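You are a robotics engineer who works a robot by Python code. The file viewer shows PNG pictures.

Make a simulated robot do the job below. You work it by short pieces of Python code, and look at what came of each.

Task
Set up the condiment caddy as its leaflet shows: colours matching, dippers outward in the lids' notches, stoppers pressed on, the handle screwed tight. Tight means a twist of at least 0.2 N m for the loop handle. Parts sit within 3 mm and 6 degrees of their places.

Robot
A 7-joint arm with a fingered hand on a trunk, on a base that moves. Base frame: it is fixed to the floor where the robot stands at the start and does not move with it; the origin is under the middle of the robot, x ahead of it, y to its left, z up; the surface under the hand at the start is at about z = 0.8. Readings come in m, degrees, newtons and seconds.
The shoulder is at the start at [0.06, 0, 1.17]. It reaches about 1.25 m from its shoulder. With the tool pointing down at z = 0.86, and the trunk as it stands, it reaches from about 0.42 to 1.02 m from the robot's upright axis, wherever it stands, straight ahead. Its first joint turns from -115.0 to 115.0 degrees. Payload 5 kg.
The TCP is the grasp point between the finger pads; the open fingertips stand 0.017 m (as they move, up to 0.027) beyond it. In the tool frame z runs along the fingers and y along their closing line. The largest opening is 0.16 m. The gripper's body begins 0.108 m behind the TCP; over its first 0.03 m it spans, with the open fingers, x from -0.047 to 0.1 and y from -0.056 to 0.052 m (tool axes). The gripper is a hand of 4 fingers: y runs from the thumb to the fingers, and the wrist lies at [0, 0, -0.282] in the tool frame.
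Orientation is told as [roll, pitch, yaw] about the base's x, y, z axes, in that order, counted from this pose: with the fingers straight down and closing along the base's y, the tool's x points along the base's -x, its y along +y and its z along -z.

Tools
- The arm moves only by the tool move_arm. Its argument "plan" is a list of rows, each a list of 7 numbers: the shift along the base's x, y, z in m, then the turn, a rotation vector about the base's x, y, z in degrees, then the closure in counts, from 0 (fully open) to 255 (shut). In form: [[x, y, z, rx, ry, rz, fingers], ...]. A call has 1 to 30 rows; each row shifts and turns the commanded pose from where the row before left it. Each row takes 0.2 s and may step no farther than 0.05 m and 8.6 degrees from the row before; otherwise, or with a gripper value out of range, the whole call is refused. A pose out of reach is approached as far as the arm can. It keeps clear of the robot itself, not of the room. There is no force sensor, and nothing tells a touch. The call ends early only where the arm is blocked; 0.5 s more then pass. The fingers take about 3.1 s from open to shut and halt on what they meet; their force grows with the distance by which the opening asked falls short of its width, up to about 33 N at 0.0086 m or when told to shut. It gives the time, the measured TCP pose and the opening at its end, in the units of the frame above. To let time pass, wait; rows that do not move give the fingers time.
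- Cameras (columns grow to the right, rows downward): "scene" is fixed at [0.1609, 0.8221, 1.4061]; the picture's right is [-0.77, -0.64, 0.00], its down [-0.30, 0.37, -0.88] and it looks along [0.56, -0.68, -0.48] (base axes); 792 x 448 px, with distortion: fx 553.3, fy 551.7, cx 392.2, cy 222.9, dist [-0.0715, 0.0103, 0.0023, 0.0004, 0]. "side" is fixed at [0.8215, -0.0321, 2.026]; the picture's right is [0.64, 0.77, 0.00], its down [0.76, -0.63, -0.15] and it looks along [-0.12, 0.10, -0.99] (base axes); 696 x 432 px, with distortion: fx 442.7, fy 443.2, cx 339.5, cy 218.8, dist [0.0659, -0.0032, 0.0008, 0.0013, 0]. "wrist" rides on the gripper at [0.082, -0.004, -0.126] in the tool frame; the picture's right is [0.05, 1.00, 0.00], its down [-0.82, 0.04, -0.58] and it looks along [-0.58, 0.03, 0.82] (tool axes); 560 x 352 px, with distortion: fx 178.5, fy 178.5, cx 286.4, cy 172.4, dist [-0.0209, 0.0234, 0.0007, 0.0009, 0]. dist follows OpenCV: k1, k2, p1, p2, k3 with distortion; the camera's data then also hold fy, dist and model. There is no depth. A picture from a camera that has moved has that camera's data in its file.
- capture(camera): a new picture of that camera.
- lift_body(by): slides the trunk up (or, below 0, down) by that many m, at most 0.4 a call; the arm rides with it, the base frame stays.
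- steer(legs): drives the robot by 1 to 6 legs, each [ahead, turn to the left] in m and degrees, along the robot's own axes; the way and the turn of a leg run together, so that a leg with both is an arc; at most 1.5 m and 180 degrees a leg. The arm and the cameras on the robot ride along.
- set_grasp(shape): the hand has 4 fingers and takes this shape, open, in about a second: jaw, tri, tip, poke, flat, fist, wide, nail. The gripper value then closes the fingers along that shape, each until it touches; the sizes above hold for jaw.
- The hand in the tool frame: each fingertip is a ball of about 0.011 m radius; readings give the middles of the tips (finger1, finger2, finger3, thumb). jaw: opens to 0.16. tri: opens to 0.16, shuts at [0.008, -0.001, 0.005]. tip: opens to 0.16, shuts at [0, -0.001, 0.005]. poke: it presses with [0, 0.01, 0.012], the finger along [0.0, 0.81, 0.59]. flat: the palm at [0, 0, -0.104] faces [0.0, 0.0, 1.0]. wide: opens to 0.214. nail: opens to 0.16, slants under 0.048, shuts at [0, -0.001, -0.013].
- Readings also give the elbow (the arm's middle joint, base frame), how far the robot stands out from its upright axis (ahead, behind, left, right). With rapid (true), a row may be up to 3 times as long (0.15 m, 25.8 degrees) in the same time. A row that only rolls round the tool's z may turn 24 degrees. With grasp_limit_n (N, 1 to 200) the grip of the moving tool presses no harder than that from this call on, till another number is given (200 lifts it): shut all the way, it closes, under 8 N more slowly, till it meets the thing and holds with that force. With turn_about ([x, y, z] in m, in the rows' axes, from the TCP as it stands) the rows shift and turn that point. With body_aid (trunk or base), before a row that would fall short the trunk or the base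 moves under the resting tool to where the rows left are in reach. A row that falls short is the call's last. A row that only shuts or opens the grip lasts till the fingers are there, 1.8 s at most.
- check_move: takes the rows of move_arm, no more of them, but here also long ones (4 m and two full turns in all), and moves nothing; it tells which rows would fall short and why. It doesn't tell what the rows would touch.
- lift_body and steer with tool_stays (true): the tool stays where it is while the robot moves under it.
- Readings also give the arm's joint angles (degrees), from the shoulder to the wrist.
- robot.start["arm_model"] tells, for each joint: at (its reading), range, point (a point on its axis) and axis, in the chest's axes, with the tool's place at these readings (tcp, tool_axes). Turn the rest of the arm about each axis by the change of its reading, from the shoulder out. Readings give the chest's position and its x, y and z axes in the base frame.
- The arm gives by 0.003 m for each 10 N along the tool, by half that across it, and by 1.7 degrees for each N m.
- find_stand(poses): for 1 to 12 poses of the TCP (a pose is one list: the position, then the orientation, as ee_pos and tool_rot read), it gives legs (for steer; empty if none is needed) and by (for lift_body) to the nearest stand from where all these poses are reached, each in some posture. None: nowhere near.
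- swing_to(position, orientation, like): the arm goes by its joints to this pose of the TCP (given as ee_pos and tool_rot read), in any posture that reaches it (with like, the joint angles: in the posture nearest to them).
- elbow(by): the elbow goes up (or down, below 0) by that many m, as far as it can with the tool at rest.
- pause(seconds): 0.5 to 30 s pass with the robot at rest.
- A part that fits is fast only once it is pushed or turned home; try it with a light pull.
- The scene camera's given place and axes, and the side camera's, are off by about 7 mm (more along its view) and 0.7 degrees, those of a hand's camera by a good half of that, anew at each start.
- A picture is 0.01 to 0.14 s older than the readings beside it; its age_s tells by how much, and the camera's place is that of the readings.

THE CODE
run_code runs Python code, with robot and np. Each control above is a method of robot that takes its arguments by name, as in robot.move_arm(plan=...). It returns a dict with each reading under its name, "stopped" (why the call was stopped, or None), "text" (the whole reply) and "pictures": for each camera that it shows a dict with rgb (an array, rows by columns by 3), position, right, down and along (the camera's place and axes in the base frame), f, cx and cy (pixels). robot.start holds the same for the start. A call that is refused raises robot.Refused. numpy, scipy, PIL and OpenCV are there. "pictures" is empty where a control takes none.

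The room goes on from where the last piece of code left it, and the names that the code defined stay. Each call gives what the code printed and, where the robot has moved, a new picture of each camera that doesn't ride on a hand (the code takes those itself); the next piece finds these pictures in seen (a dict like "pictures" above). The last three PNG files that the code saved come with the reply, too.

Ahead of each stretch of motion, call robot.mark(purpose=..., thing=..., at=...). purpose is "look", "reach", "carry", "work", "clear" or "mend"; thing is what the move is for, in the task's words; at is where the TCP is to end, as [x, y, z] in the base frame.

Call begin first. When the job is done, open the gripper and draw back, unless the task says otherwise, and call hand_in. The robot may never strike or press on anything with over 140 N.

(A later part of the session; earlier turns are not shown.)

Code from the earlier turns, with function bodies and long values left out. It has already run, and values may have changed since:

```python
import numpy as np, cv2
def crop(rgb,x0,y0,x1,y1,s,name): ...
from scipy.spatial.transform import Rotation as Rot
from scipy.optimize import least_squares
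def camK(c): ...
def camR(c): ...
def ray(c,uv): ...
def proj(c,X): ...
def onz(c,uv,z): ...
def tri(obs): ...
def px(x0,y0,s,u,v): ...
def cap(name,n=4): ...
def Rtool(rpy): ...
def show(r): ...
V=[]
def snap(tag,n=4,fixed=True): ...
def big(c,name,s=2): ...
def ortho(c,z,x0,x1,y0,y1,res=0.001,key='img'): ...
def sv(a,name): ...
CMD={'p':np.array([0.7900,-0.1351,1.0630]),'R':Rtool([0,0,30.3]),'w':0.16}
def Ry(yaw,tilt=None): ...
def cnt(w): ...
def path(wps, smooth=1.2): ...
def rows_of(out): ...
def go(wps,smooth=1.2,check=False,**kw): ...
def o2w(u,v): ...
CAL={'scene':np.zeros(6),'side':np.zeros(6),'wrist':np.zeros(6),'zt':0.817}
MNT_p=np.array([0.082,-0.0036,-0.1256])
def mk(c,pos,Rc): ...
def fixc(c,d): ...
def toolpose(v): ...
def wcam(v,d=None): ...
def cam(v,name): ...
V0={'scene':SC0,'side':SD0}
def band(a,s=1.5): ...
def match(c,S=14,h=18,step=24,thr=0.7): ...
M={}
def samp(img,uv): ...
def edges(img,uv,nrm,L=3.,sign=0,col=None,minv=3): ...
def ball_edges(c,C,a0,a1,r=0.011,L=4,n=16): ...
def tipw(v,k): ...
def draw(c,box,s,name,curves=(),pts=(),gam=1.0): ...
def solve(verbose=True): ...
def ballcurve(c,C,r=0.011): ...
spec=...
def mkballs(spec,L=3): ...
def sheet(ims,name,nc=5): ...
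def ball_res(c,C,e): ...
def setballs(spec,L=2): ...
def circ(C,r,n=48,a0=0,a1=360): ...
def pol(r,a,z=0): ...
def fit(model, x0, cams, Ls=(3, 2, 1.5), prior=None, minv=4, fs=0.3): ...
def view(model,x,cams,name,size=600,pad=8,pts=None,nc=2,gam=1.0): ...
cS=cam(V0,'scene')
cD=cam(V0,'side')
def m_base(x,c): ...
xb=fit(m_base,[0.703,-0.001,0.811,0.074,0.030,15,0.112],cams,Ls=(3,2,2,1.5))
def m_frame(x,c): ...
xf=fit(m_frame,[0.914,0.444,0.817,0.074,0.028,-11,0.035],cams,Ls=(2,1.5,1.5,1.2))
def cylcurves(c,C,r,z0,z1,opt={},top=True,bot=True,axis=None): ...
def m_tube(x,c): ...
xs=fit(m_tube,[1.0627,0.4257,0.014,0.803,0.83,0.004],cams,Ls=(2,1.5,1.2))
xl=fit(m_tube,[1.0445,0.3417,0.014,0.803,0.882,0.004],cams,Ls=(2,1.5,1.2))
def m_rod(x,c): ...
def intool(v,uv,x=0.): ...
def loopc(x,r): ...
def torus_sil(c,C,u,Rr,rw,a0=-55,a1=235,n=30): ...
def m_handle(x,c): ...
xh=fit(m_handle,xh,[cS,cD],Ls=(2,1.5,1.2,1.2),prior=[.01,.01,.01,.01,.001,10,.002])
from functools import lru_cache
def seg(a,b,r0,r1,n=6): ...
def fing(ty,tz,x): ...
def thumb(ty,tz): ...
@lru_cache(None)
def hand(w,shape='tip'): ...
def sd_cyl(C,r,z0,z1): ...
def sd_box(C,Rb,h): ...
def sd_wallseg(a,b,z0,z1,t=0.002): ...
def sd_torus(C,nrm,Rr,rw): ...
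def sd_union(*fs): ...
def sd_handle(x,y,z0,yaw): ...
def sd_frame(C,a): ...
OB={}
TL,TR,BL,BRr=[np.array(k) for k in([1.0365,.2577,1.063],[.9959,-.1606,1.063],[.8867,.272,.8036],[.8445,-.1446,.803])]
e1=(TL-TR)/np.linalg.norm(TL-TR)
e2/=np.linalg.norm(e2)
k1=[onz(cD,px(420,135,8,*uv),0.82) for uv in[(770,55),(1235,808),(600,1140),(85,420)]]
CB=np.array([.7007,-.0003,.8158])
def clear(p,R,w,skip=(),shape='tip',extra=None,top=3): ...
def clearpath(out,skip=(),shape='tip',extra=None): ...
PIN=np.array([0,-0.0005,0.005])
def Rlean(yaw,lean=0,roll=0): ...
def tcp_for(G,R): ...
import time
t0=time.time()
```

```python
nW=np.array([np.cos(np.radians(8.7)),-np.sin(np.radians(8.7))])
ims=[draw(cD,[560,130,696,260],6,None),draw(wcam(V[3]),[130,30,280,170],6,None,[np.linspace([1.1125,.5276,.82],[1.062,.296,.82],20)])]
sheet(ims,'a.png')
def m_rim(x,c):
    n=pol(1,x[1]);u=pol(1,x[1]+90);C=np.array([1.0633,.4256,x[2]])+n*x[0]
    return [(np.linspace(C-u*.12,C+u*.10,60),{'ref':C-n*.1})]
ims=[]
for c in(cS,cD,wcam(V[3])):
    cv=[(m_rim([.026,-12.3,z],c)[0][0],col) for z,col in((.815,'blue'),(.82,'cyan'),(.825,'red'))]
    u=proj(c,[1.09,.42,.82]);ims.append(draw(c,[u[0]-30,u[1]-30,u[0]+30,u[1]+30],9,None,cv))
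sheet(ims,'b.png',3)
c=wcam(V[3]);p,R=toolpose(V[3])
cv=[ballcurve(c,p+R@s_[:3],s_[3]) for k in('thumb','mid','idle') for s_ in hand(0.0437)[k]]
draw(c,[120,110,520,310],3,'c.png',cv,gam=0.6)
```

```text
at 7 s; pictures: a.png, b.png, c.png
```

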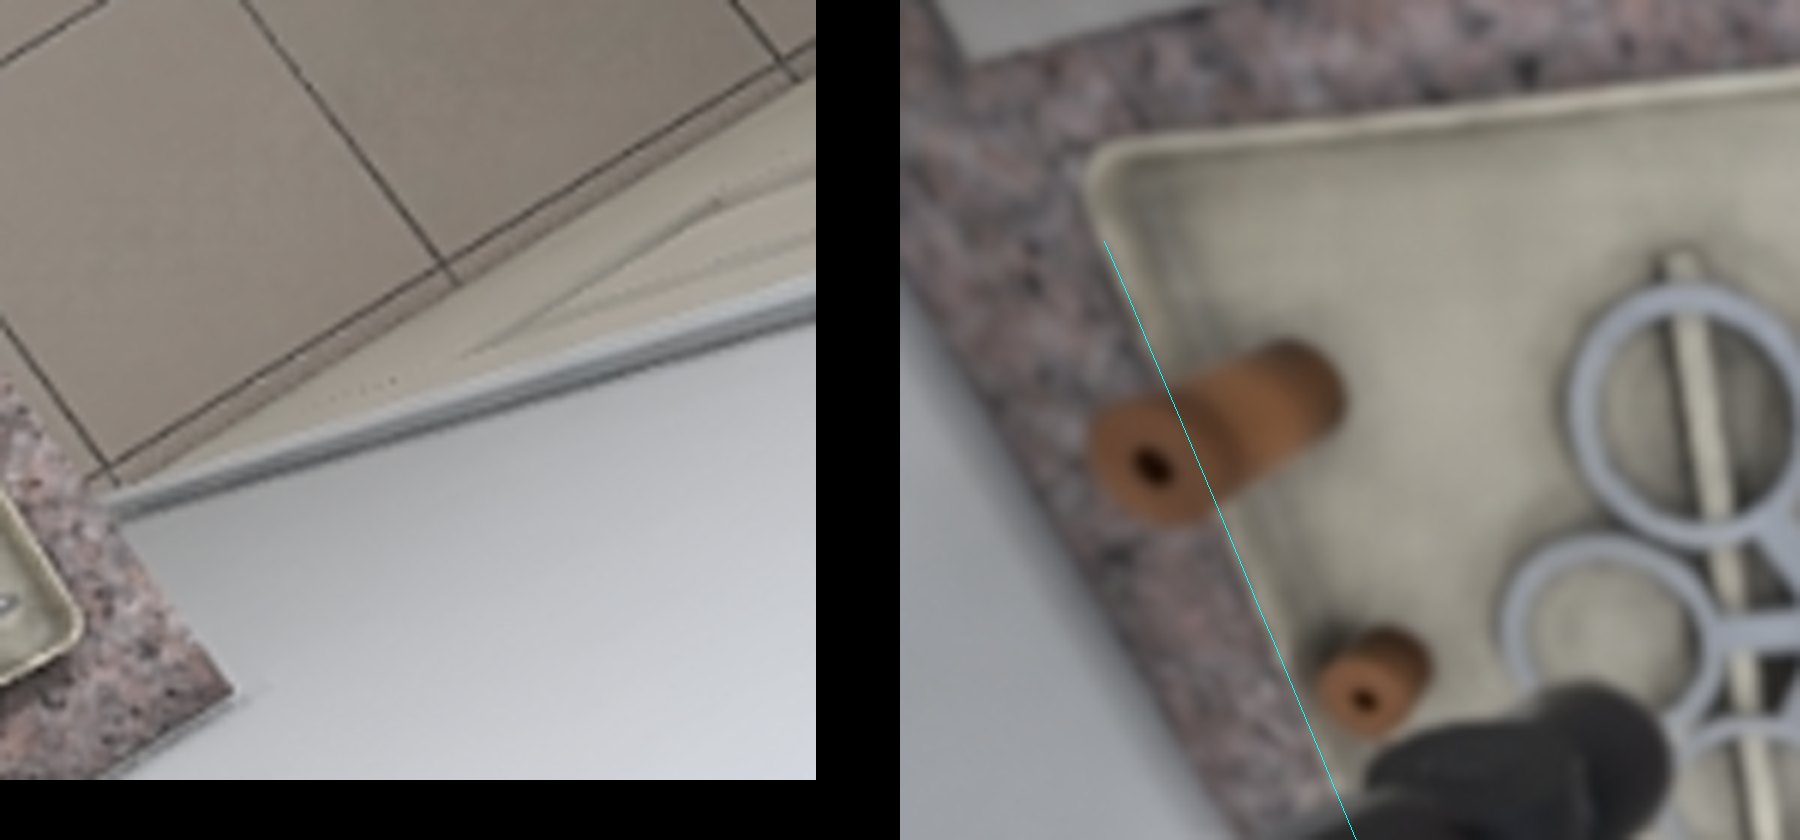

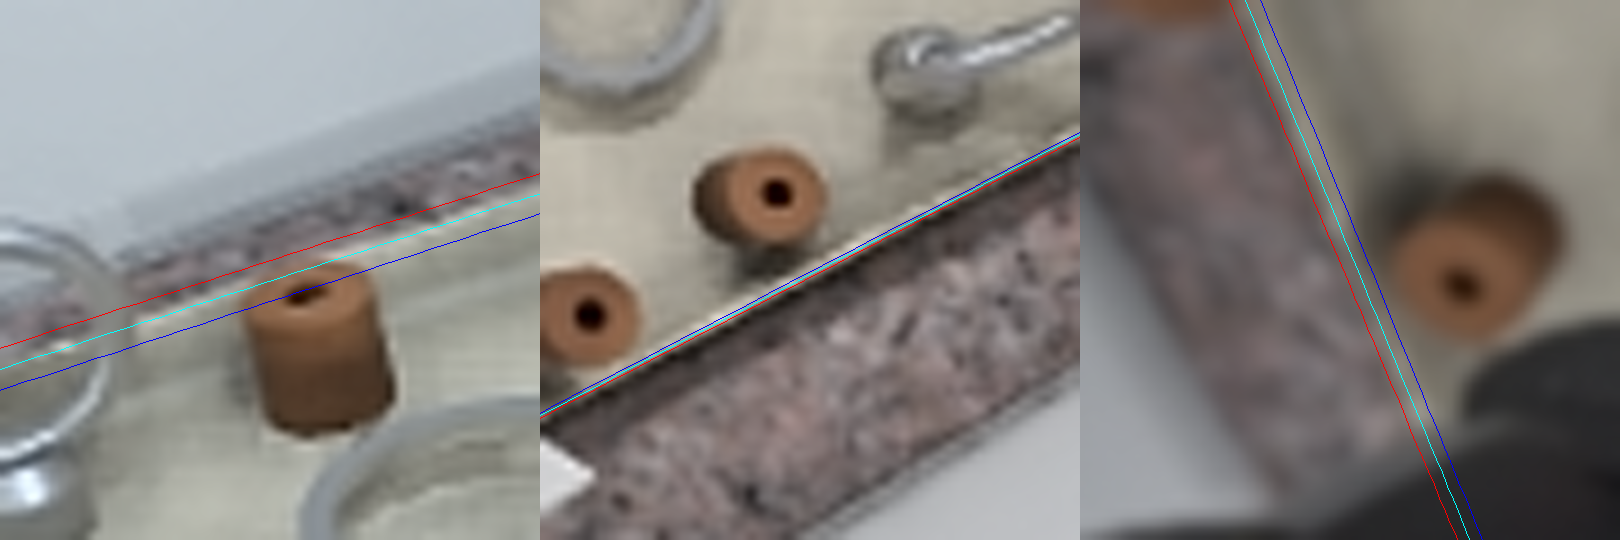

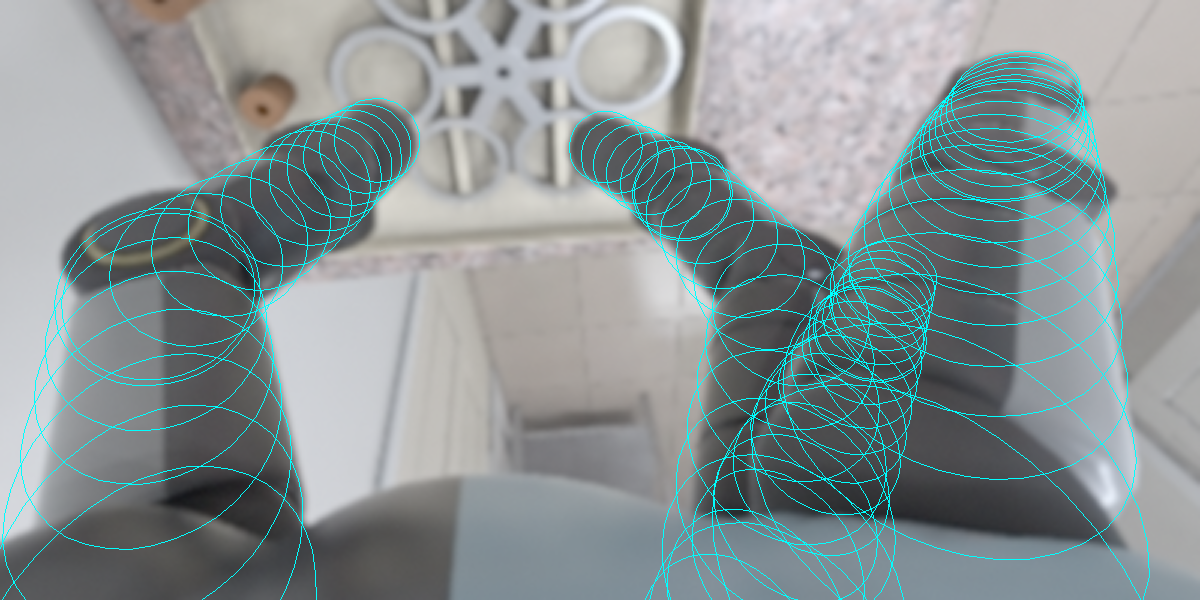

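```python
res=[]
for lean in(-6,-3,0,3,6):
  for roll in(-9,-6,-3,0,3):
    for yaw in np.arange(-36,-26,1.):
        R=Rlean(yaw,lean,roll);z=.8257-abs(R[2,1])*.025
        res.append((clear(tcp_for([*xs[:2],z],R),R,.034,['spacer'],top=5),yaw,lean,roll))
res.sort(reverse=True)
for r_ in res[:8]: print(r_)
print([r_ for r_ in res if r_[2]==0 and r_[3]==0][:3])
```

```text
([(2.8, 'handle', 'idle'), (4.0, 'floor', 'thumb'), (4.2, 'sleeve', 'thumb'), (4.2, 'wall', 'idle'), (4.4, 'rimL', 'mid')], np.float64(-33.0), -3, -9)
([(2.8, 'handle', 'idle'), (3.2, 'wall', 'idle'), (4.7, 'rimL', 'mid'), (4.9, 'sleeve', 'thumb'), (12.0, 'floor', 'mid')], np.float64(-32.0), 0, 0)
([(2.5, 'wall', 'idle'), (3.4, 'handle', 'idle'), (3.9, 'rimL', 'mid'), (4.0, 'floor', 'thumb'), (5.4, 'sleeve', 'thumb')], np.float64(-34.0), -3, -9)
([(2.4, 'sleeve', 'thumb'), (3.0, 'handle', 'idle'), (3.6, 'wall', 'idle'), (4.7, 'rimL', 'mid'), (9.6, 'floor', 'thumb')], np.float64(-32.0), 0, -3)
([(2.3, 'sleeve', 'thumb'), (2.3, 'wall', 'idle'), (4.7, 'rimL', 'mid'), (4.8, 'handle', 'idle'), (12.0, 'floor', 'mid')], np.float64(-32.0), 3, 0)
([(2.3, 'handle', 'idle'), (3.4, 'wall', 'idle'), (4.3, 'rimL', 'mid'), (5.1, 'sleeve', 'thumb'), (6.8, 'floor', 'thumb')], np.float64(-33.0), -3, -6)
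([(2.2, 'handle', 'idle'), (3.8, 'wall', 'idle'), (4.0, 'rimL', 'mid'), (4.2, 'sleeve', 'thumb'), (9.2, 'floor', 'mid')], np.float64(-31.0), 3, 3)
([(2.2, 'handle', 'idle'), (3.0, 'sleeve', 'thumb'), (4.0, 'floor', 'thumb'), (4.8, 'rimL', 'mid'), (5.9, 'wall', 'idle')], np.float64(-32.0), -3, -9)
[([(2.8, 'handle', 'idle'), (3.2, 'wall', 'idle'), (4.7, 'rimL', 'mid'), (4.9, 'sleeve', 'thumb'), (12.0, 'floor', 'mid')], np.float64(-32.0), 0, 0), ([(1.9, 'handle', 'idle'), (4.0, 'sleeve', 'thumb'), (4.9, 'wall', 'idle'), (5.1, 'rimL', 'mid'), (12.0, 'floor', 'mid')], np.float64(-31.0), 0, 0), ([(1.4, 'wall', 'idle'), (3.7, 'handle', 'idle'), (4.2, 'rimL', 'mid'), (5.7, 'sleeve', 'thumb'), (12.0, 'floor', 'mid')], np.float64(-33.0), 0, 0)]
at 7 s; pictures: none, as the robot has not moved
```

```python
def run(wps,skip=(),extra=None,need=1.0,smooth=1.2,shape='tip',**kw):
    out=path(wps,smooth);cl=clearpath(out,skip,shape,extra);print(len(out),'rows; clear',cl)
    if cl[0][0]<need: print('NOT RUN');return None
    return go(wps,smooth,**kw)
Rg=Ry(-32);Pg=tcp_for([*xs[:2],.8252],Rg);print(Pg)
robot.mark(purpose='reach',thing='short spacer',at=Pg.tolist())
r=run([dict(p=[1.0,0.425,0.95],R=Ry(-15),w=.038,a=8.3),dict(p=[Pg[0],Pg[1],0.915],R=Rg,w=.035,v=.03),dict(p=[Pg[0],Pg[1],0.865],v=.02)])
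v=snap('over spacer');c=wcam(v);print(toolpose(v)[0]-CMD['p'])
draw(c,[140,60,460,290],4,'a.png',[p for p,o in m_tube(xs,c)+m_tube(xl,c)+m_handle(xh,c)],gam=.7)
```

```text
[1.0635 0.426  0.8302]
17 rows; clear [(3.2, 'wall', 'idle', 14), (13.6, 'handle', 'mid', 16), (18.2, 'sleeve', 'thumb', 16), (21.9, 'spacer', 'mid', 16), (30.1, 'rimL', 'mid', 16)]
{'stopped': None, 'time_s': 10.8, 'ee_pos': [1.0621, 0.4256, 0.8647], 'tool_rot': [0.0, 0.1, -31.7], 'grip_width': 0.0361, 'joint angles': [11.5, 66.4, 8.8, 52.8, -9.2, 61.5, -31.3], 'robot x, y, heading': [0.1814, 0.0515, 30.2], 'chest position': [0.1805, 0.0486, 1.1709]}
tips [[0.0299, 0.1249, -0.0147], [-0.0002, 0.0278, 0.0061], [-0.0305, 0.125, -0.0145], [-0.0007, -0.0304, 0.0041]]
err mm [-1.4 -0.4 -0.3] deg [0.05 0.08 0.3 ]
view 4 over spacer cam in tool [ 0.0813 -0.0044 -0.1259] [-35.2559  -0.0606  87.1482]
[-0.0014 -0.0017 -0.    ]
at 11 s; pictures: scene, side, a.png
```

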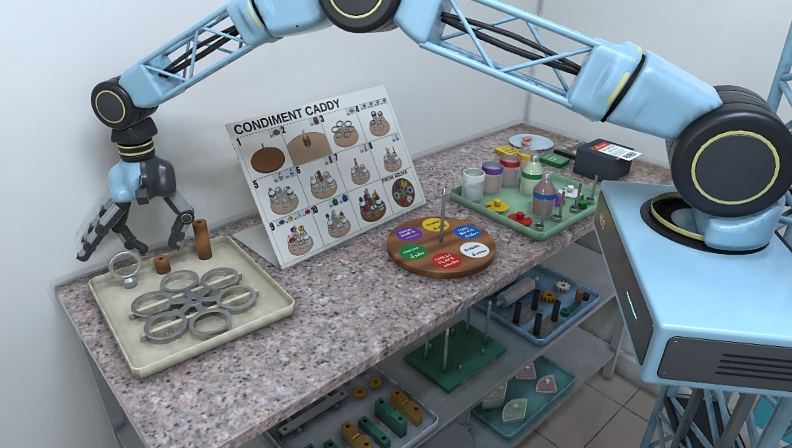

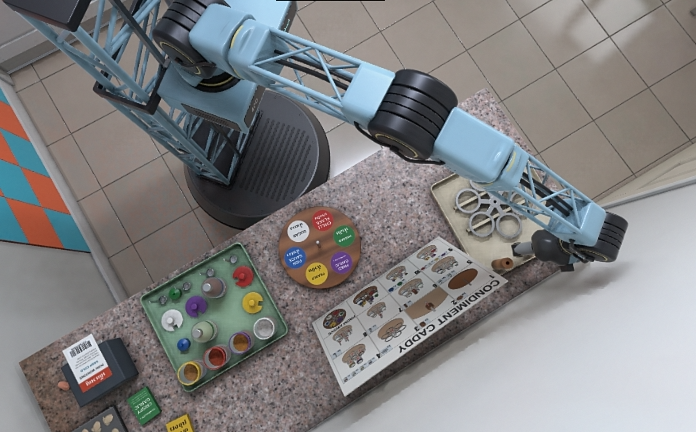

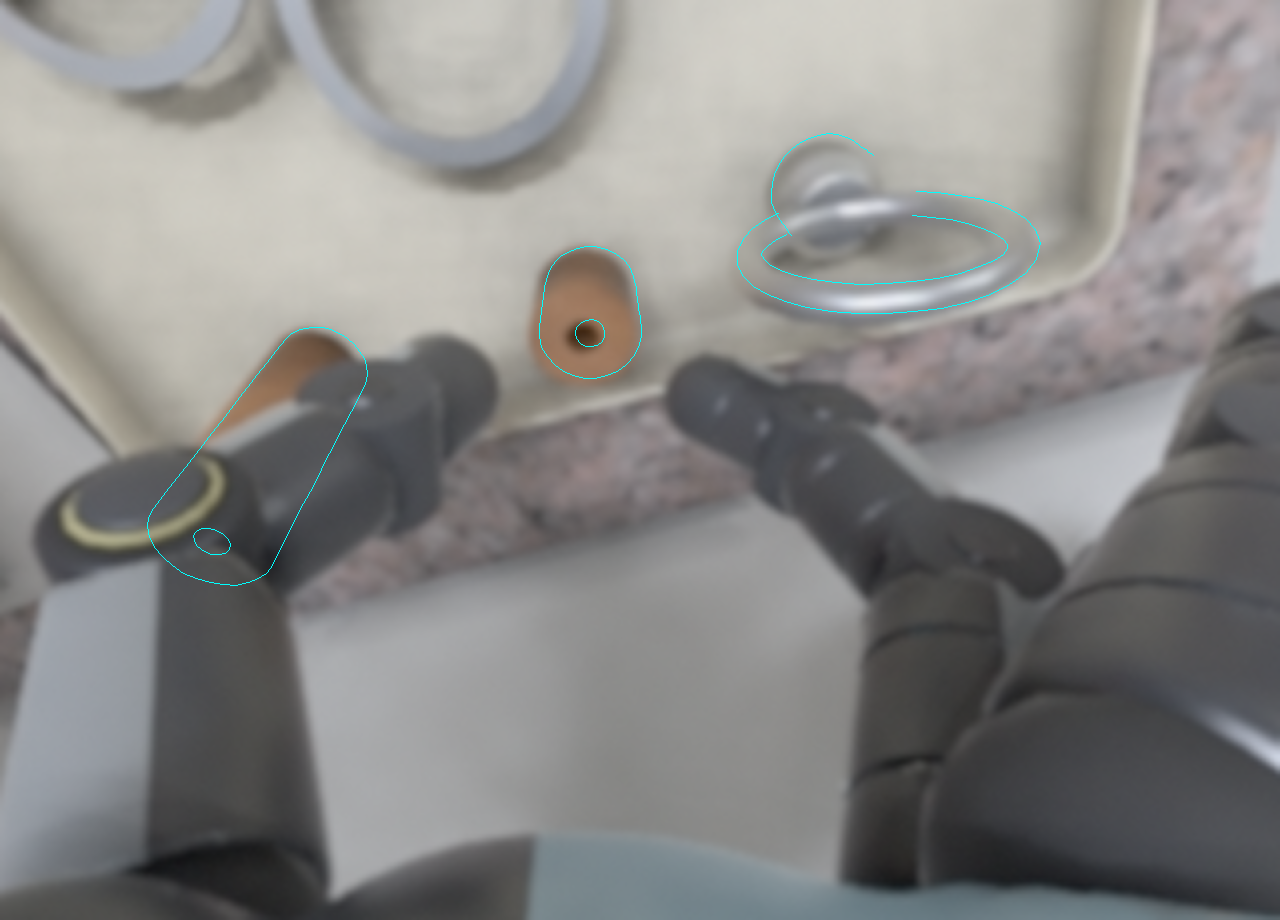

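```python
def m_tube_xy(z0,z1,r=.0135):
    return lambda x,c: m_tube([x[0],x[1],r,z0,z1,.0042],c)
x=fit(m_tube_xy(.802,.830),xs[:2],[c],Ls=(3,2,2));print(x,fit.rms)
p,R=toolpose(v);d=np.r_[x,.8252]-(p+R@PIN);print('shift',d)
r=run([dict(p=CMD['p']+[d[0]*.9,d[1]*.9,-.012],v=.012),dict(p=CMD['p']+[d[0]*.9,d[1]*.9,d[2]],v=.01)],skip=['spacer'],need=.5)
v=snap('at spacer');c=wcam(v);print(toolpose(v)[0]-CMD['p'])
x=fit(m_tube_xy(.802,.830),x,[c],Ls=(3,2,2));p,R=toolpose(v);print('in tool',R.T@(np.r_[x,.8252]-p))
draw(c,[140,60,460,290],4,'a.png',[p for p,o in m_tube_xy(.802,.830)(x,c)+m_handle(xh,c)],gam=.7)
c2=cam(v,'scene');draw(c2,[70,200,230,300],7,'b.png',[p for p,o in m_handle(xh,c2)+m_tube(xl,c2)])
```

```text
[1.0633 0.4233] 0.2892643298942807
shift [ 0.0015 -0.0006 -0.0348]
5 rows; clear [(1.8, 'wall', 'idle', 2), (3.0, 'rimL', 'mid', 4), (3.2, 'handle', 'idle', 4), (3.7, 'sleeve', 'thumb', 4), (11.5, 'floor', 'mid', 4)]
{'stopped': None, 'time_s': 12.1, 'ee_pos': [1.0641, 0.4253, 0.8315], 'tool_rot': [0.0, 0.1, -31.7], 'grip_width': 0.0361, 'joint angles': [11.3, 69.1, 8.6, 51.7, -9.3, 59.9, -31.4], 'robot x, y, heading': [0.1814, 0.0515, 30.2], 'chest position': [0.1807, 0.0487, 1.1709]}
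tips [[0.0299, 0.1249, -0.0147], [-0.0002, 0.0278, 0.0061], [-0.0305, 0.125, -0.0145], [-0.0007, -0.0304, 0.0041]]
err mm [-0.8 -0.2  1.3] deg [0.05 0.08 0.3 ]
view 5 at spacer cam in tool [ 0.0827 -0.0045 -0.1238] [-35.3362  -0.1015  87.0769]
[-0.0018 -0.001  -0.0005]
in tool [-0.     -0.0017  0.0046]
at 12 s; pictures: scene, side, a.png, b.png
```

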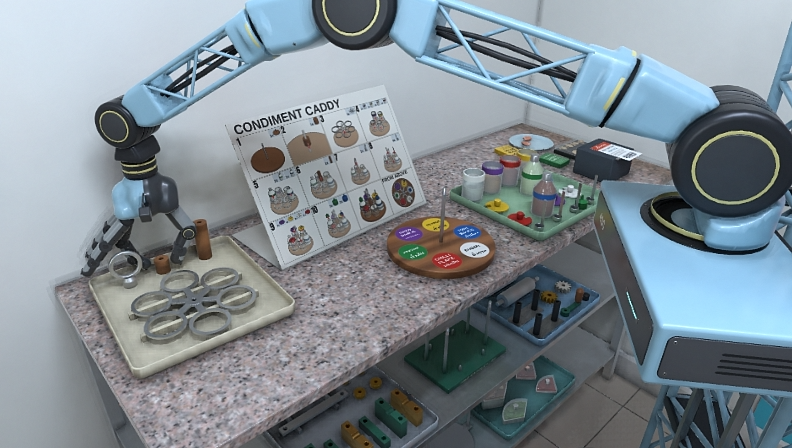

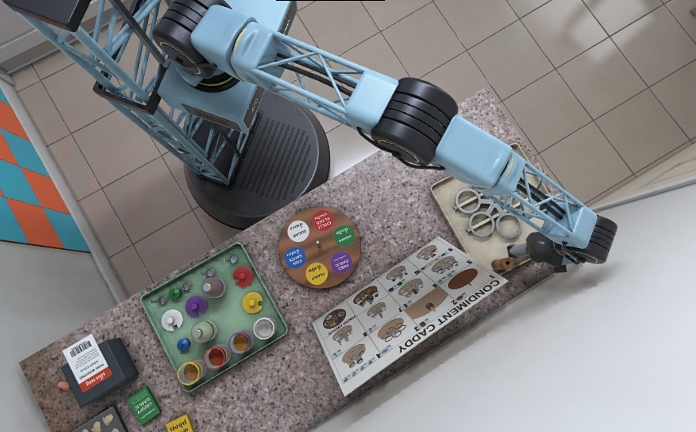

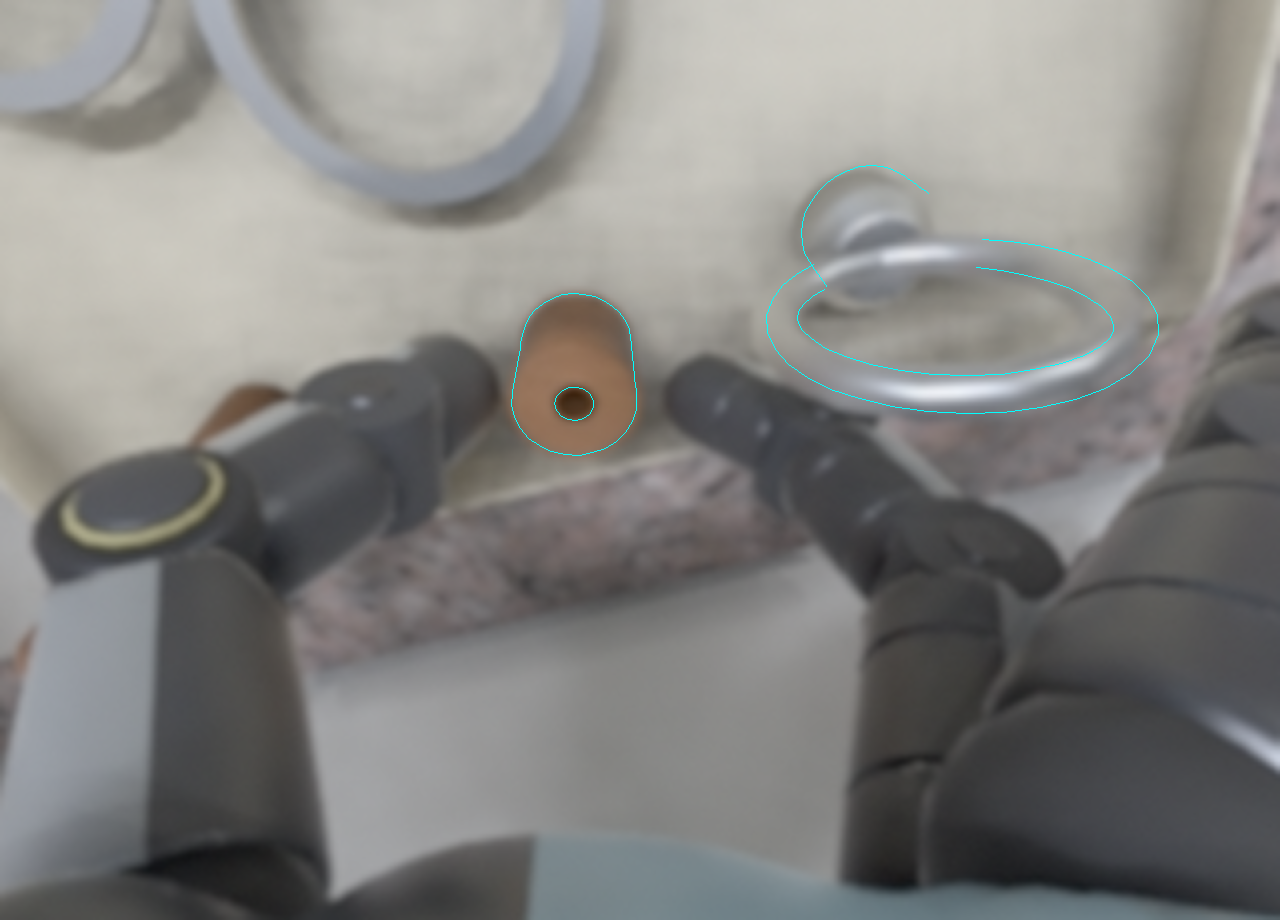

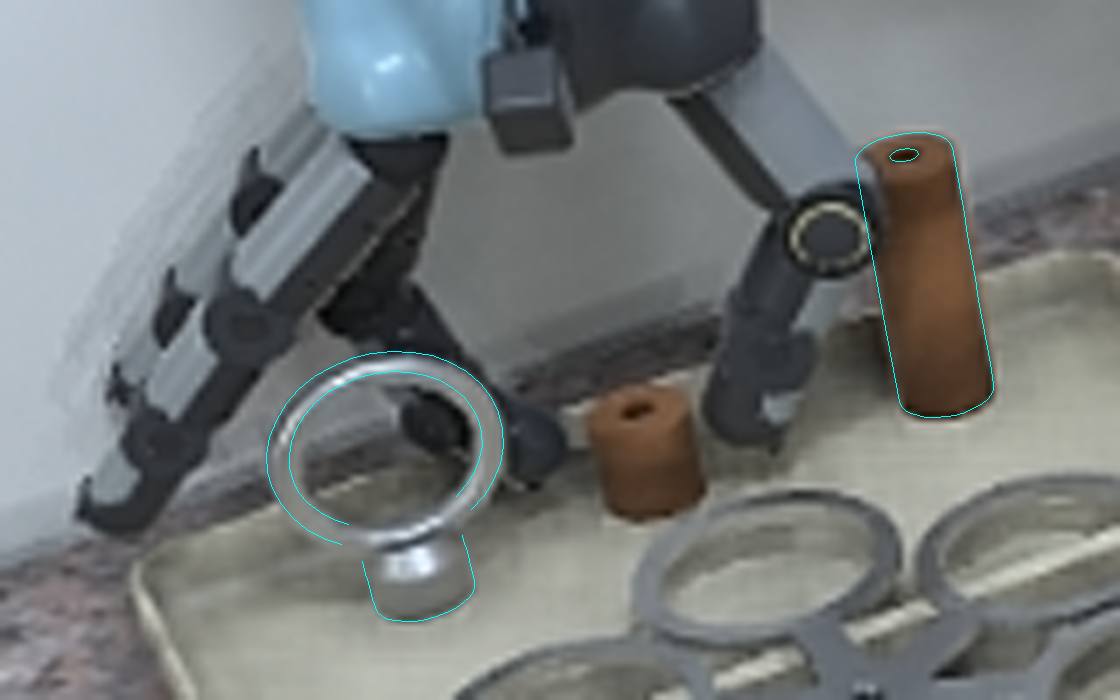

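```python
def grip(w,lim=None):
    kw={} if lim is None else {'grasp_limit_n':lim}
    r=robot.move_arm(plan=[[0,0,0,0,0,0,cnt(w)]],**kw);CMD['w']=w;show(r);return r
robot.mark(purpose='reach',thing='short spacer',at=CMD['p'].tolist())
r=grip(0,12)
v=snap('spacer gripped');c=wcam(v)
x=fit(m_tube_xy(.802,.830),x,[c],Ls=(3,2,2));p,R=toolpose(v);print('in tool',R.T@(np.r_[x,.830]-p))
draw(c,[220,110,350,210],8,'a.png',[p for p,o in m_tube_xy(.802,.830)(x,c)],gam=.7)
```

```text
{'stopped': None, 'time_s': 13.6, 'ee_pos': [1.064, 0.4253, 0.8316], 'tool_rot': [0.0, 0.1, -31.7], 'grip_width': 0.0239, 'joint angles': [11.3, 69.1, 8.6, 51.8, -9.3, 59.8, -31.4], 'robot x, y, heading': [0.1814, 0.0515, 30.2], 'chest position': [0.1806, 0.0486, 1.1709]}
tips [[0.0302, 0.1109, -0.0045], [-0.0002, 0.0215, 0.0055], [-0.0299, 0.1108, -0.0036], [-0.0001, -0.0225, 0.0028]]
view 6 spacer gripped cam in tool [ 0.0827 -0.0045 -0.1239] [-35.3532  -0.0755  87.0708]
in tool [-0.0007  0.0009 -0.    ]
at 14 s; pictures: scene, side, a.png
```

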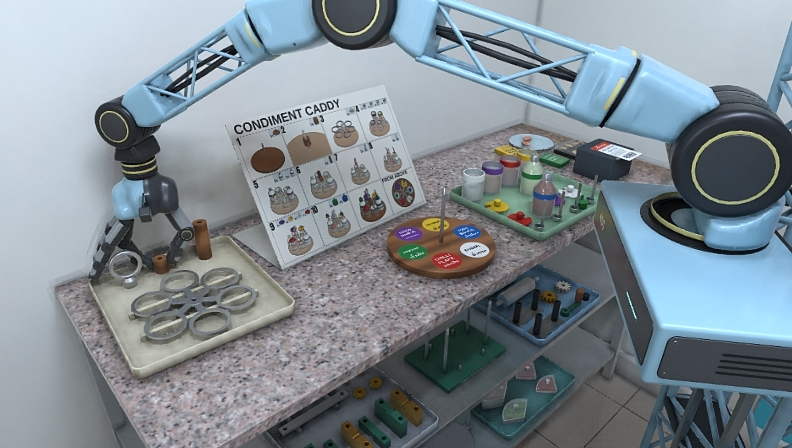

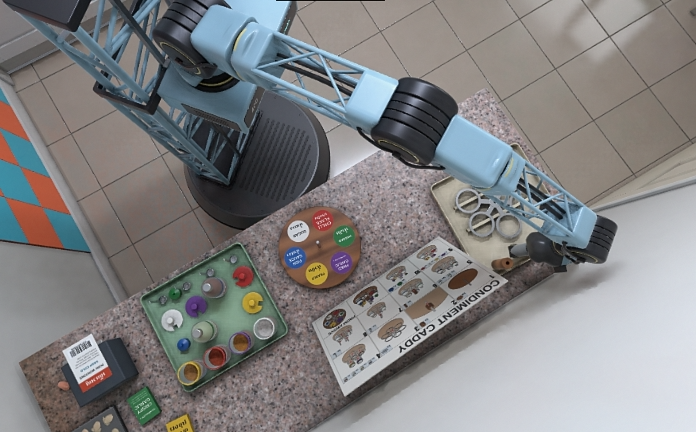

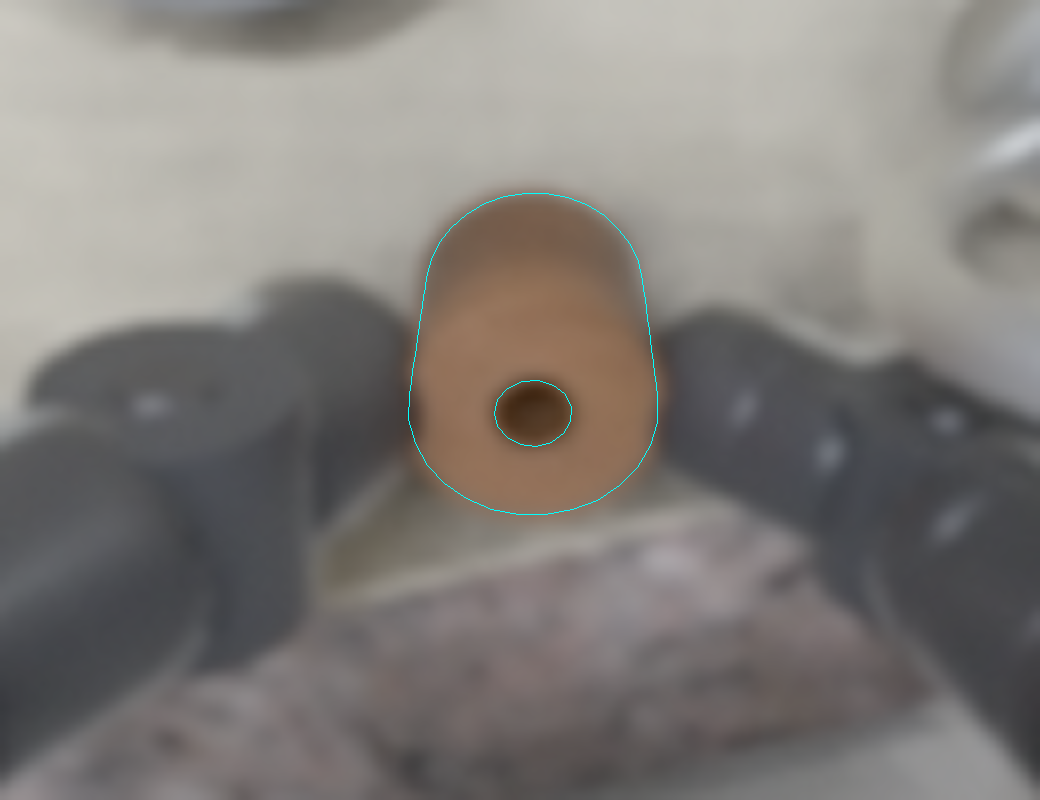

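```python
c2=cam(v,'scene');print('handle',fit(m_handle,xh,[c2],Ls=(1.5,1.2),prior=[.002,.002,.0001,.0001,.0001,5,.0001]))
_hand=hand
HELDW=[None]
@lru_cache(None)
def hand2(w,shape,held):
    S=dict(_hand(w,shape))
    if held and shape=='tip': S['idle']=np.r_[fing(.111,-.004,.03),fing(.111,-.004,-.03),S['idle']]
    return S
def hand(w,shape='tip'):
    if HELDW[0] is not None and w<HELDW[0]: return hand2(round(HELDW[0],3),shape,True)
    return hand2(w,shape,False)
HELDW[0]=0.024
del OB['spacer']
held=seg([0,0,.012],[0,0,.016],.0135,.0135,2)
Rp=Ry(-95);Pp=np.array([CB[0],CB[1],0.975])-Rp@np.array([-.0007,.0009,0]);print(Pp)
robot.mark(purpose='carry',thing='short spacer',at=Pp.tolist())
p0=CMD['p'].copy()
r=run([dict(p=p0+[0,0,.03],v=.015),dict(p=p0+[-.003,0,.085],v=.03),dict(p=[.93,.42,.975],R=Ry(-40)),dict(p=[.79,.25,.995],R=Ry(-62)),dict(p=Pp+[.01,.03,.018],R=Ry(-93)),dict(p=Pp,R=Rp,v=.02)],extra=held,skip=['floor'],need=-6)
v=snap('spacer over rod');c=wcam(v);print(toolpose(v)[0]-CMD['p']);big(v['wrist'],'a.png')
```

```text
handle [ 1.0662  0.4932  0.8461  0.0255  0.0036 75.0531  0.0128]
[0.6999 0.0005 0.975 ]
22 rows; clear [(-3.8, 'handle', 'idle', 0), (1.8, 'wall', 'idle', 0), (5.4, 'rimL', 'mid', 0), (5.5, 'rod', 'held', 21), (5.7, 'sleeve', 'thumb', 0)]
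{'stopped': None, 'time_s': 18.5, 'ee_pos': [0.699, -0.0003, 0.9765], 'tool_rot': [0.1, 0.2, -95.0], 'grip_width': 0.0232, 'joint angles': [32.0, 18.5, -9.1, 130.6, 5.9, 31.2, -10.4], 'robot x, y, heading': [0.1814, 0.0515, 30.2], 'chest position': [0.1805, 0.0484, 1.1709]}
tips [[0.0295, 0.0985, 0.0039], [-0.0008, 0.0212, 0.0059], [-0.0298, 0.0947, 0.0039], [-0.0001, -0.0221, 0.0042]]
err mm [-0.9 -0.8  1.5] deg [ 0.19 -0.12 -0.  ]
view 7 spacer over rod cam in tool [ 0.0818 -0.0045 -0.1237] [-35.2974   0.0047  87.0248]
[-0.0018 -0.0009 -0.0003]
at 18 s; pictures: scene, side, a.png
```

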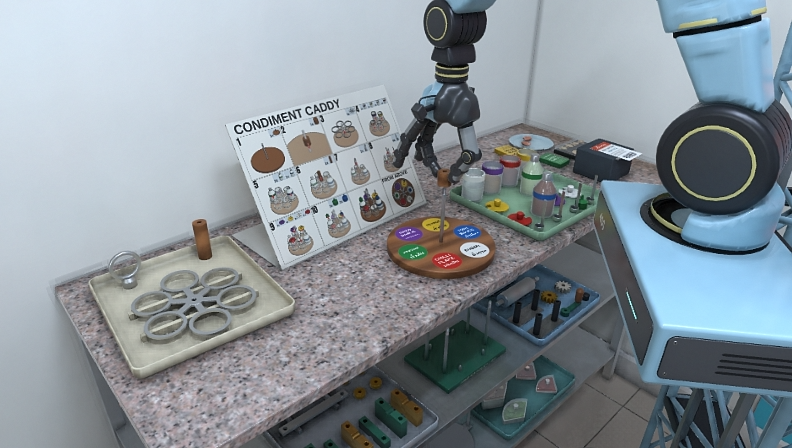

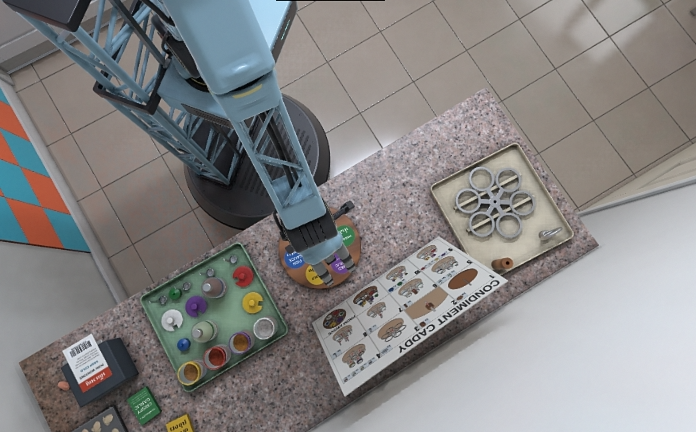

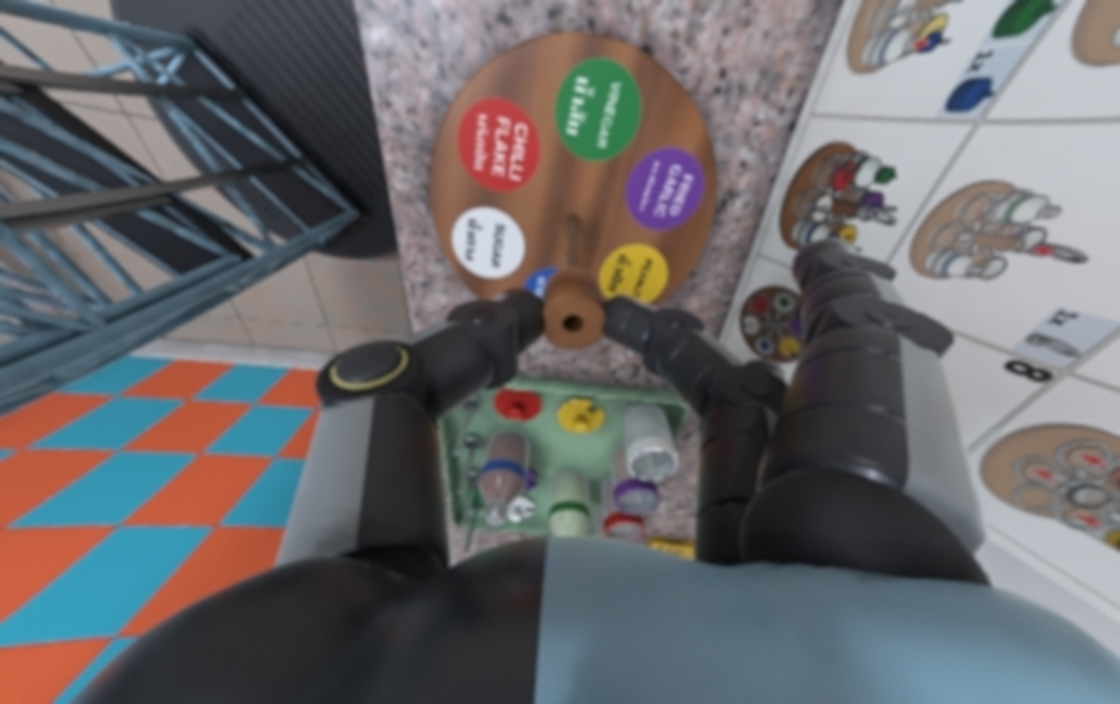

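```python
def frame_of(ax):
    ax=ax/np.linalg.norm(ax);e1=np.cross([0,1,0],ax);e1/=np.linalg.norm(e1);return np.c_[e1,np.cross(ax,e1),ax]
def tilted(c,C,ax,fn):
    # curves from fn (upright about the origin), tilted to axis ax and put at C
    F=frame_of(ax);cl={'position':F.T@(c['position']-C)};out=[]
    for Pts,o in fn(cl):
        o=dict(o)
        if 'ref' in o: o['ref']=F@o['ref']+C
        out.append((Pts@F.T+C,o))
    return out
def m_ttube(h,r=.0135,opt={}):
    # x: bottom centre xyz, tilt x,y
    return lambda x,c: tilted(c,x[:3],np.array([x[3],x[4],1]),lambda cl:cylcurves(cl,np.zeros(2),r,0,h,opt)+[(circ([0,0,h],.0042,16),{'sign':1})])
def m_basexy(x,c): return m_base([x[0],x[1],x[2],xb[3],xb[4],x[3],xb[6]],c)[:6]
c=wcam(v);c2=cam(v,'scene')
xbw=fit(m_basexy,[*CB,14.48],[c],Ls=(3,2,2));print('base in wrist',xbw,fit.rms)
print('base in scene',fit(m_basexy,[*CB,14.48],[c2,cam(v,'side')],Ls=(2,1.5)))
cc=mk(c,c['position']+CB-xbw[:3],camR(c).T)
p,R=toolpose(v);p=p+CB-xbw[:3];print('tool',p)
mt=m_ttube(.028)
x=fit(mt,[*(p+R@[-.0007,.0009,.028]),0,0],[cc,c2],Ls=(2,1.5,1.5),prior=[.003,.003,.002,.1,.1]);print(x,fit.rms)
ims=view(mt,x,[cc,c2],None,600,12,fit.pts,gam=.7)
print('rod scene',fit(m_rod,[.7005,0,.0038],[c2,cc],Ls=(1.5,1.5)))
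ims+=view(m_handle,xh,[c2,cam(v,'side')],None,500,8);sheet(ims,'a.png',2)
```

```text
base in wrist [ 0.6978 -0.0007  0.8164 14.475 ] 0.42082435222247194
base in scene [ 0.7006 -0.0003  0.8158 14.4721]
tool [ 0.701  -0.0001  0.9741]
[ 0.7018 -0.0004  0.9473 -0.0018  0.0029] 0.2964141013811838
rod scene [ 0.7019 -0.0023  0.004 ]
at 18 s; pictures: a.png
```

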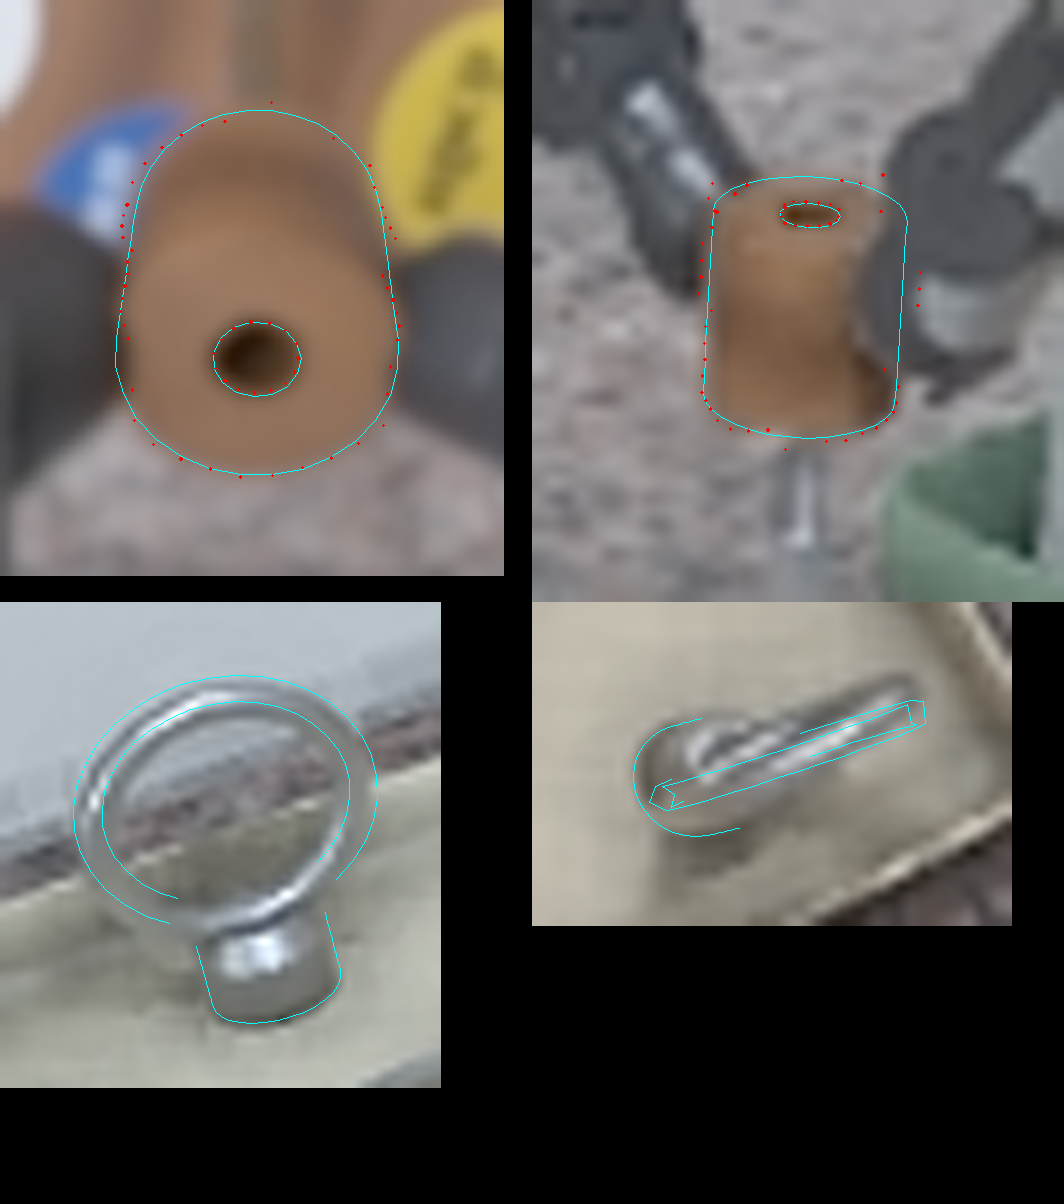

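```python
old=MNT_p.copy()
MNT_p=np.array([0.0821,-0.0040,-0.1251]);CAL['wrist']=CAL['wrist'].copy();CAL['wrist'][:3]+=old-MNT_p
M[7]=match(wcam(V[7]),S=6,thr=.8,h=14,step=16);print(len(M[7]))
spec2=[s_ for s_ in spec if s_[0]!=3 or s_[1]=='wrist']+[(3,'scene',2,0,160),(4,'wrist',3,-100,40),(4,'wrist',1,-220,-70),(4,'scene',0,40,170)]
setballs(spec2);s=solve(False);setballs(spec2);s=solve()
cS=cam(V0,'scene');cD=cam(V0,'side')
xb=fit(m_base,xb,[cS,cD],Ls=(2,1.5));print(xb)
c=wcam(V[7]);c2=cam(V[7],'scene')
xbw=fit(m_basexy,[*xb[:3],14.48],[c],Ls=(3,2,2));print('base in wrist',xbw,fit.rms)
ims=view(m_basexy,xbw,[c],None,900,8,fit.pts)
x=fit(mt,x,[c,c2],Ls=(2,1.5,1.5),prior=[.003,.003,.002,.1,.1]);print(x,fit.rms)
ims.append(draw(c,[265,95,310,180],10,None,[p for p,o in cylcurves(c,xbw[:2],.0038,.816,.939)]+[(circ(x[:3],.0045),'red')],gam=.7))
sheet(ims,'a.png')
print(fit(m_rod,[.7005,0,.0038],[cS],Ls=(1.5,1.5),prior=[.001,.001,.01]))
```

```text
12
scene [-7.8  9.2  2.6] [ 0.11  0.9  -0.  ] sd [0.9 0.9 0.6]
side [-0.7 -0.6 -0.3] [ 0.17 -0.04  0.12] sd [1.5 0.8 0.8]
wrist [-1.6  1.5 -6.5] [0.2  0.01 0.17] sd [0.3 0.3 0.4]
zt 0.798571392530944 0.00048575267914265373 r [0.0104 0.0109 0.0101]
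scene [-7.7  9.1  2.5] [ 0.11  0.9  -0.01] sd [0.9 0.9 0.6]
side [-0.9 -0.6 -0.4] [ 0.17 -0.05  0.12] sd [1.5 0.8 0.8]
wrist [-1.6  1.5 -6.4] [0.2  0.01 0.18] sd [0.3 0.3 0.4]
zt 0.7985735053213177 0.0004926687056847835 r [0.0105 0.0109 0.0101]
{('m', 'scene'): 0.17, ('m', 0): 0.73, ('m', 2): 0.21, ('m', 3): 0.26, ('m', 7): 0.41, ('b', 0, 'scene', 0): 0.16, ('b', 0, 'scene', 1): 0.34, ('b', 0, 'scene', 2): 0.47, ('b', 1, 'scene', 0): 0.3, ('b', 1, 'scene', 1): 0.35, ('b', 1, 'scene', 2): 0.35, ('b', 2, 'scene', 0): 0.54, ('b', 2, 'scene', 1): 0.25, ('b', 2, 'scene', 2): 0.29, ('b', 0, 'side', 0): 0.36, ('b', 0, 'side', 1): 0.29, ('b', 0, 'side', 2): 0.16, ('b', 0, 'wrist', 3): 0.65, ('b', 1, 'wrist', 3): 0.39, ('b', 2, 'wrist', 3): 0.45, ('b', 2, 'wrist', 1): 0.45, ('b', 3, 'wrist', 3): 0.26, ('b', 3, 'wrist', 1): 0.36, ('b', 3, 'scene', 2): 0.46, ('b', 4, 'wrist', 3): 0.27, ('b', 4, 'wrist', 1): 0.72, ('b', 4, 'scene', 0): 0.33, ('p', 0): 0.12, ('p', 1): 0.02, ('p', 2): 0.09, ('p', 3): 0.31, ('p', 4): 0.0, ('p', 5): 0.37, ('p', 6): 0.65, 'prior': 0.6}
0 [-0.2  0.4  0.3] [-0.07 -0.05 -0.03]
1 [-0.4 -0.  -0.6] [-0.01 -0.01  0.01]
2 [-0.5 -0.8 -0.2] [-0.01 -0.06 -0.  ]
3 [-0.  -0.6  0.9] [-0.02  0.06  0.02]
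4 [-0.1  0.4 -0.5] [-0.02  0.01  0.01]
7 [1.3 0.5 0.1] [ 0.04 -0.06  0.08]
[ 0.7    -0.0001  0.8167  0.0731  0.0294 14.4525  0.1129]
base in wrist [ 0.6997 -0.0001  0.8171 14.533 ] 0.4869454798648934
[ 0.7006  0.0006  0.9485  0.0037 -0.0296] 0.3287272890580602
[ 0.7    -0.0003  0.0039]
at 18 s; pictures: a.png
```

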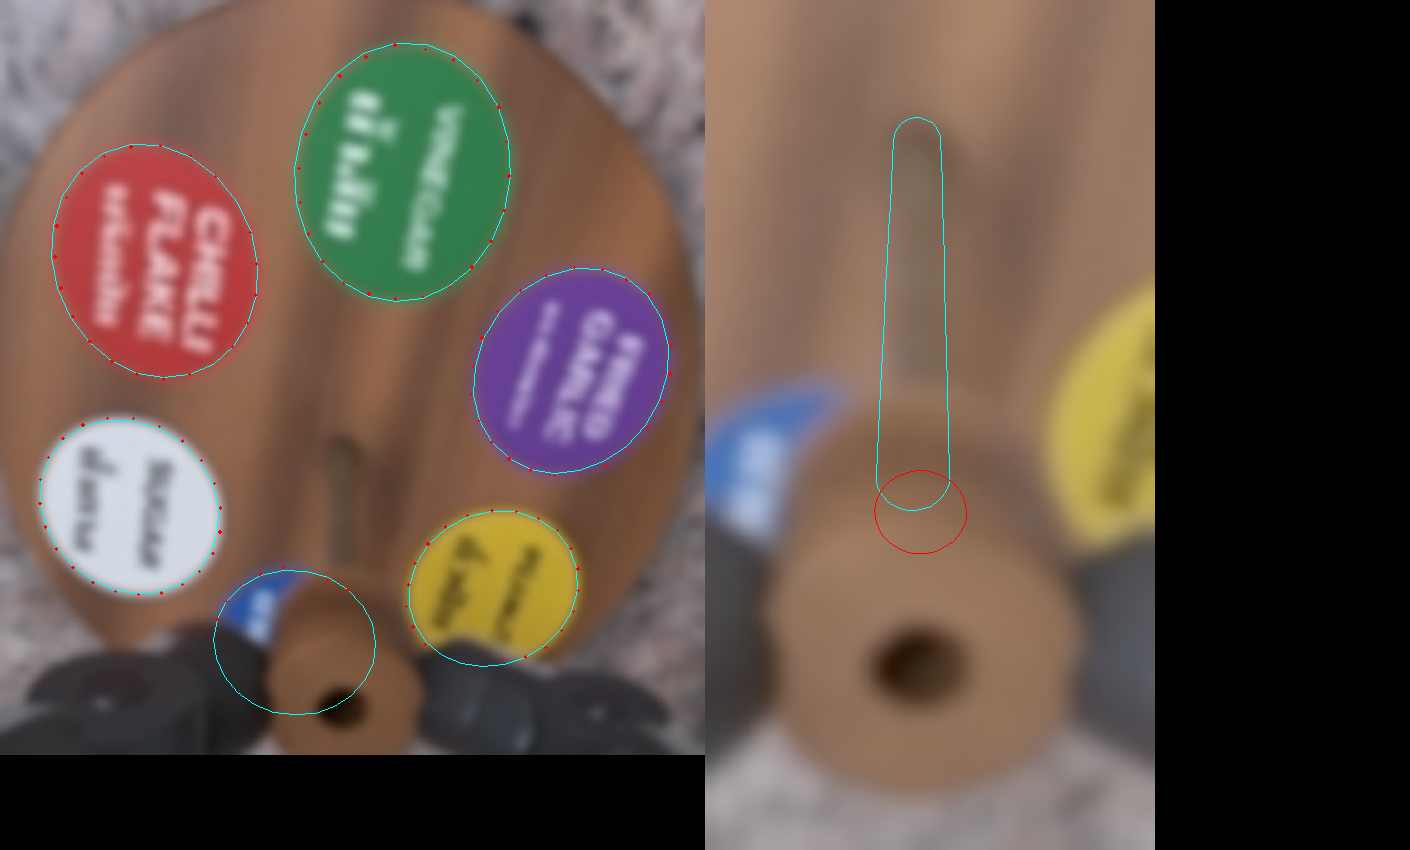

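```python
CB=np.array([.6999,-.0002,.8167]);OB['base']=sd_cyl(CB,.1128,.797,.8167);OB['rod']=sd_cyl(CB,.004,.81,.941);OB['floor']=lambda Q:Q[:,2]-0.803
robot.mark(purpose='carry',thing='short spacer',at=[.6993,.0001,.846])
p0=CMD['p']+[-.0006,-.0004,0]
r=go([dict(p=p0+[0,0,-.004],v=.004),dict(p=p0+[0,0,-.015],v=.003)])
v=snap('spacer on tip');c=wcam(v);c2=cam(v,'scene')
x2=fit(mt,x+[-.0006,-.0004,-.015,0,0],[c,c2],Ls=(2,1.5,1.5),prior=[.003,.003,.002,.1,.1]);print(x2,fit.rms)
view(mt,x2,[c,c2],'a.png',600,14,gam=.7)
print(np.abs(v['wrist']['img'][140:175,270:305]-V[7]['wrist']['img'][140:175,270:305]).mean())
```

```text
{'stopped': None, 'time_s': 19.8, 'ee_pos': [0.6982, -0.0016, 0.9616], 'tool_rot': [0.1, 0.1, -94.9], 'grip_width': 0.0231, 'joint angles': [32.3, 20.0, -8.8, 131.1, 6.4, 29.2, -10.9], 'robot x, y, heading': [0.1814, 0.0515, 30.2], 'chest position': [0.1807, 0.0484, 1.1709]}
tips [[0.0295, 0.0964, 0.0039], [-0.0008, 0.0212, 0.0059], [-0.0298, 0.0947, 0.0039], [-0.0001, -0.0221, 0.0042]]
err mm [-1.1 -1.7  1.6] deg [ 0.09 -0.11  0.1 ]
view 8 spacer on tip cam in tool [ 0.0826 -0.0035 -0.1242] [-35.2084  -0.1447  87.0954]
[ 0.6992  0.0009  0.9344 -0.0021 -0.0574] 0.3071924454158555
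6.532109
at 20 s; pictures: scene, side, a.png
```

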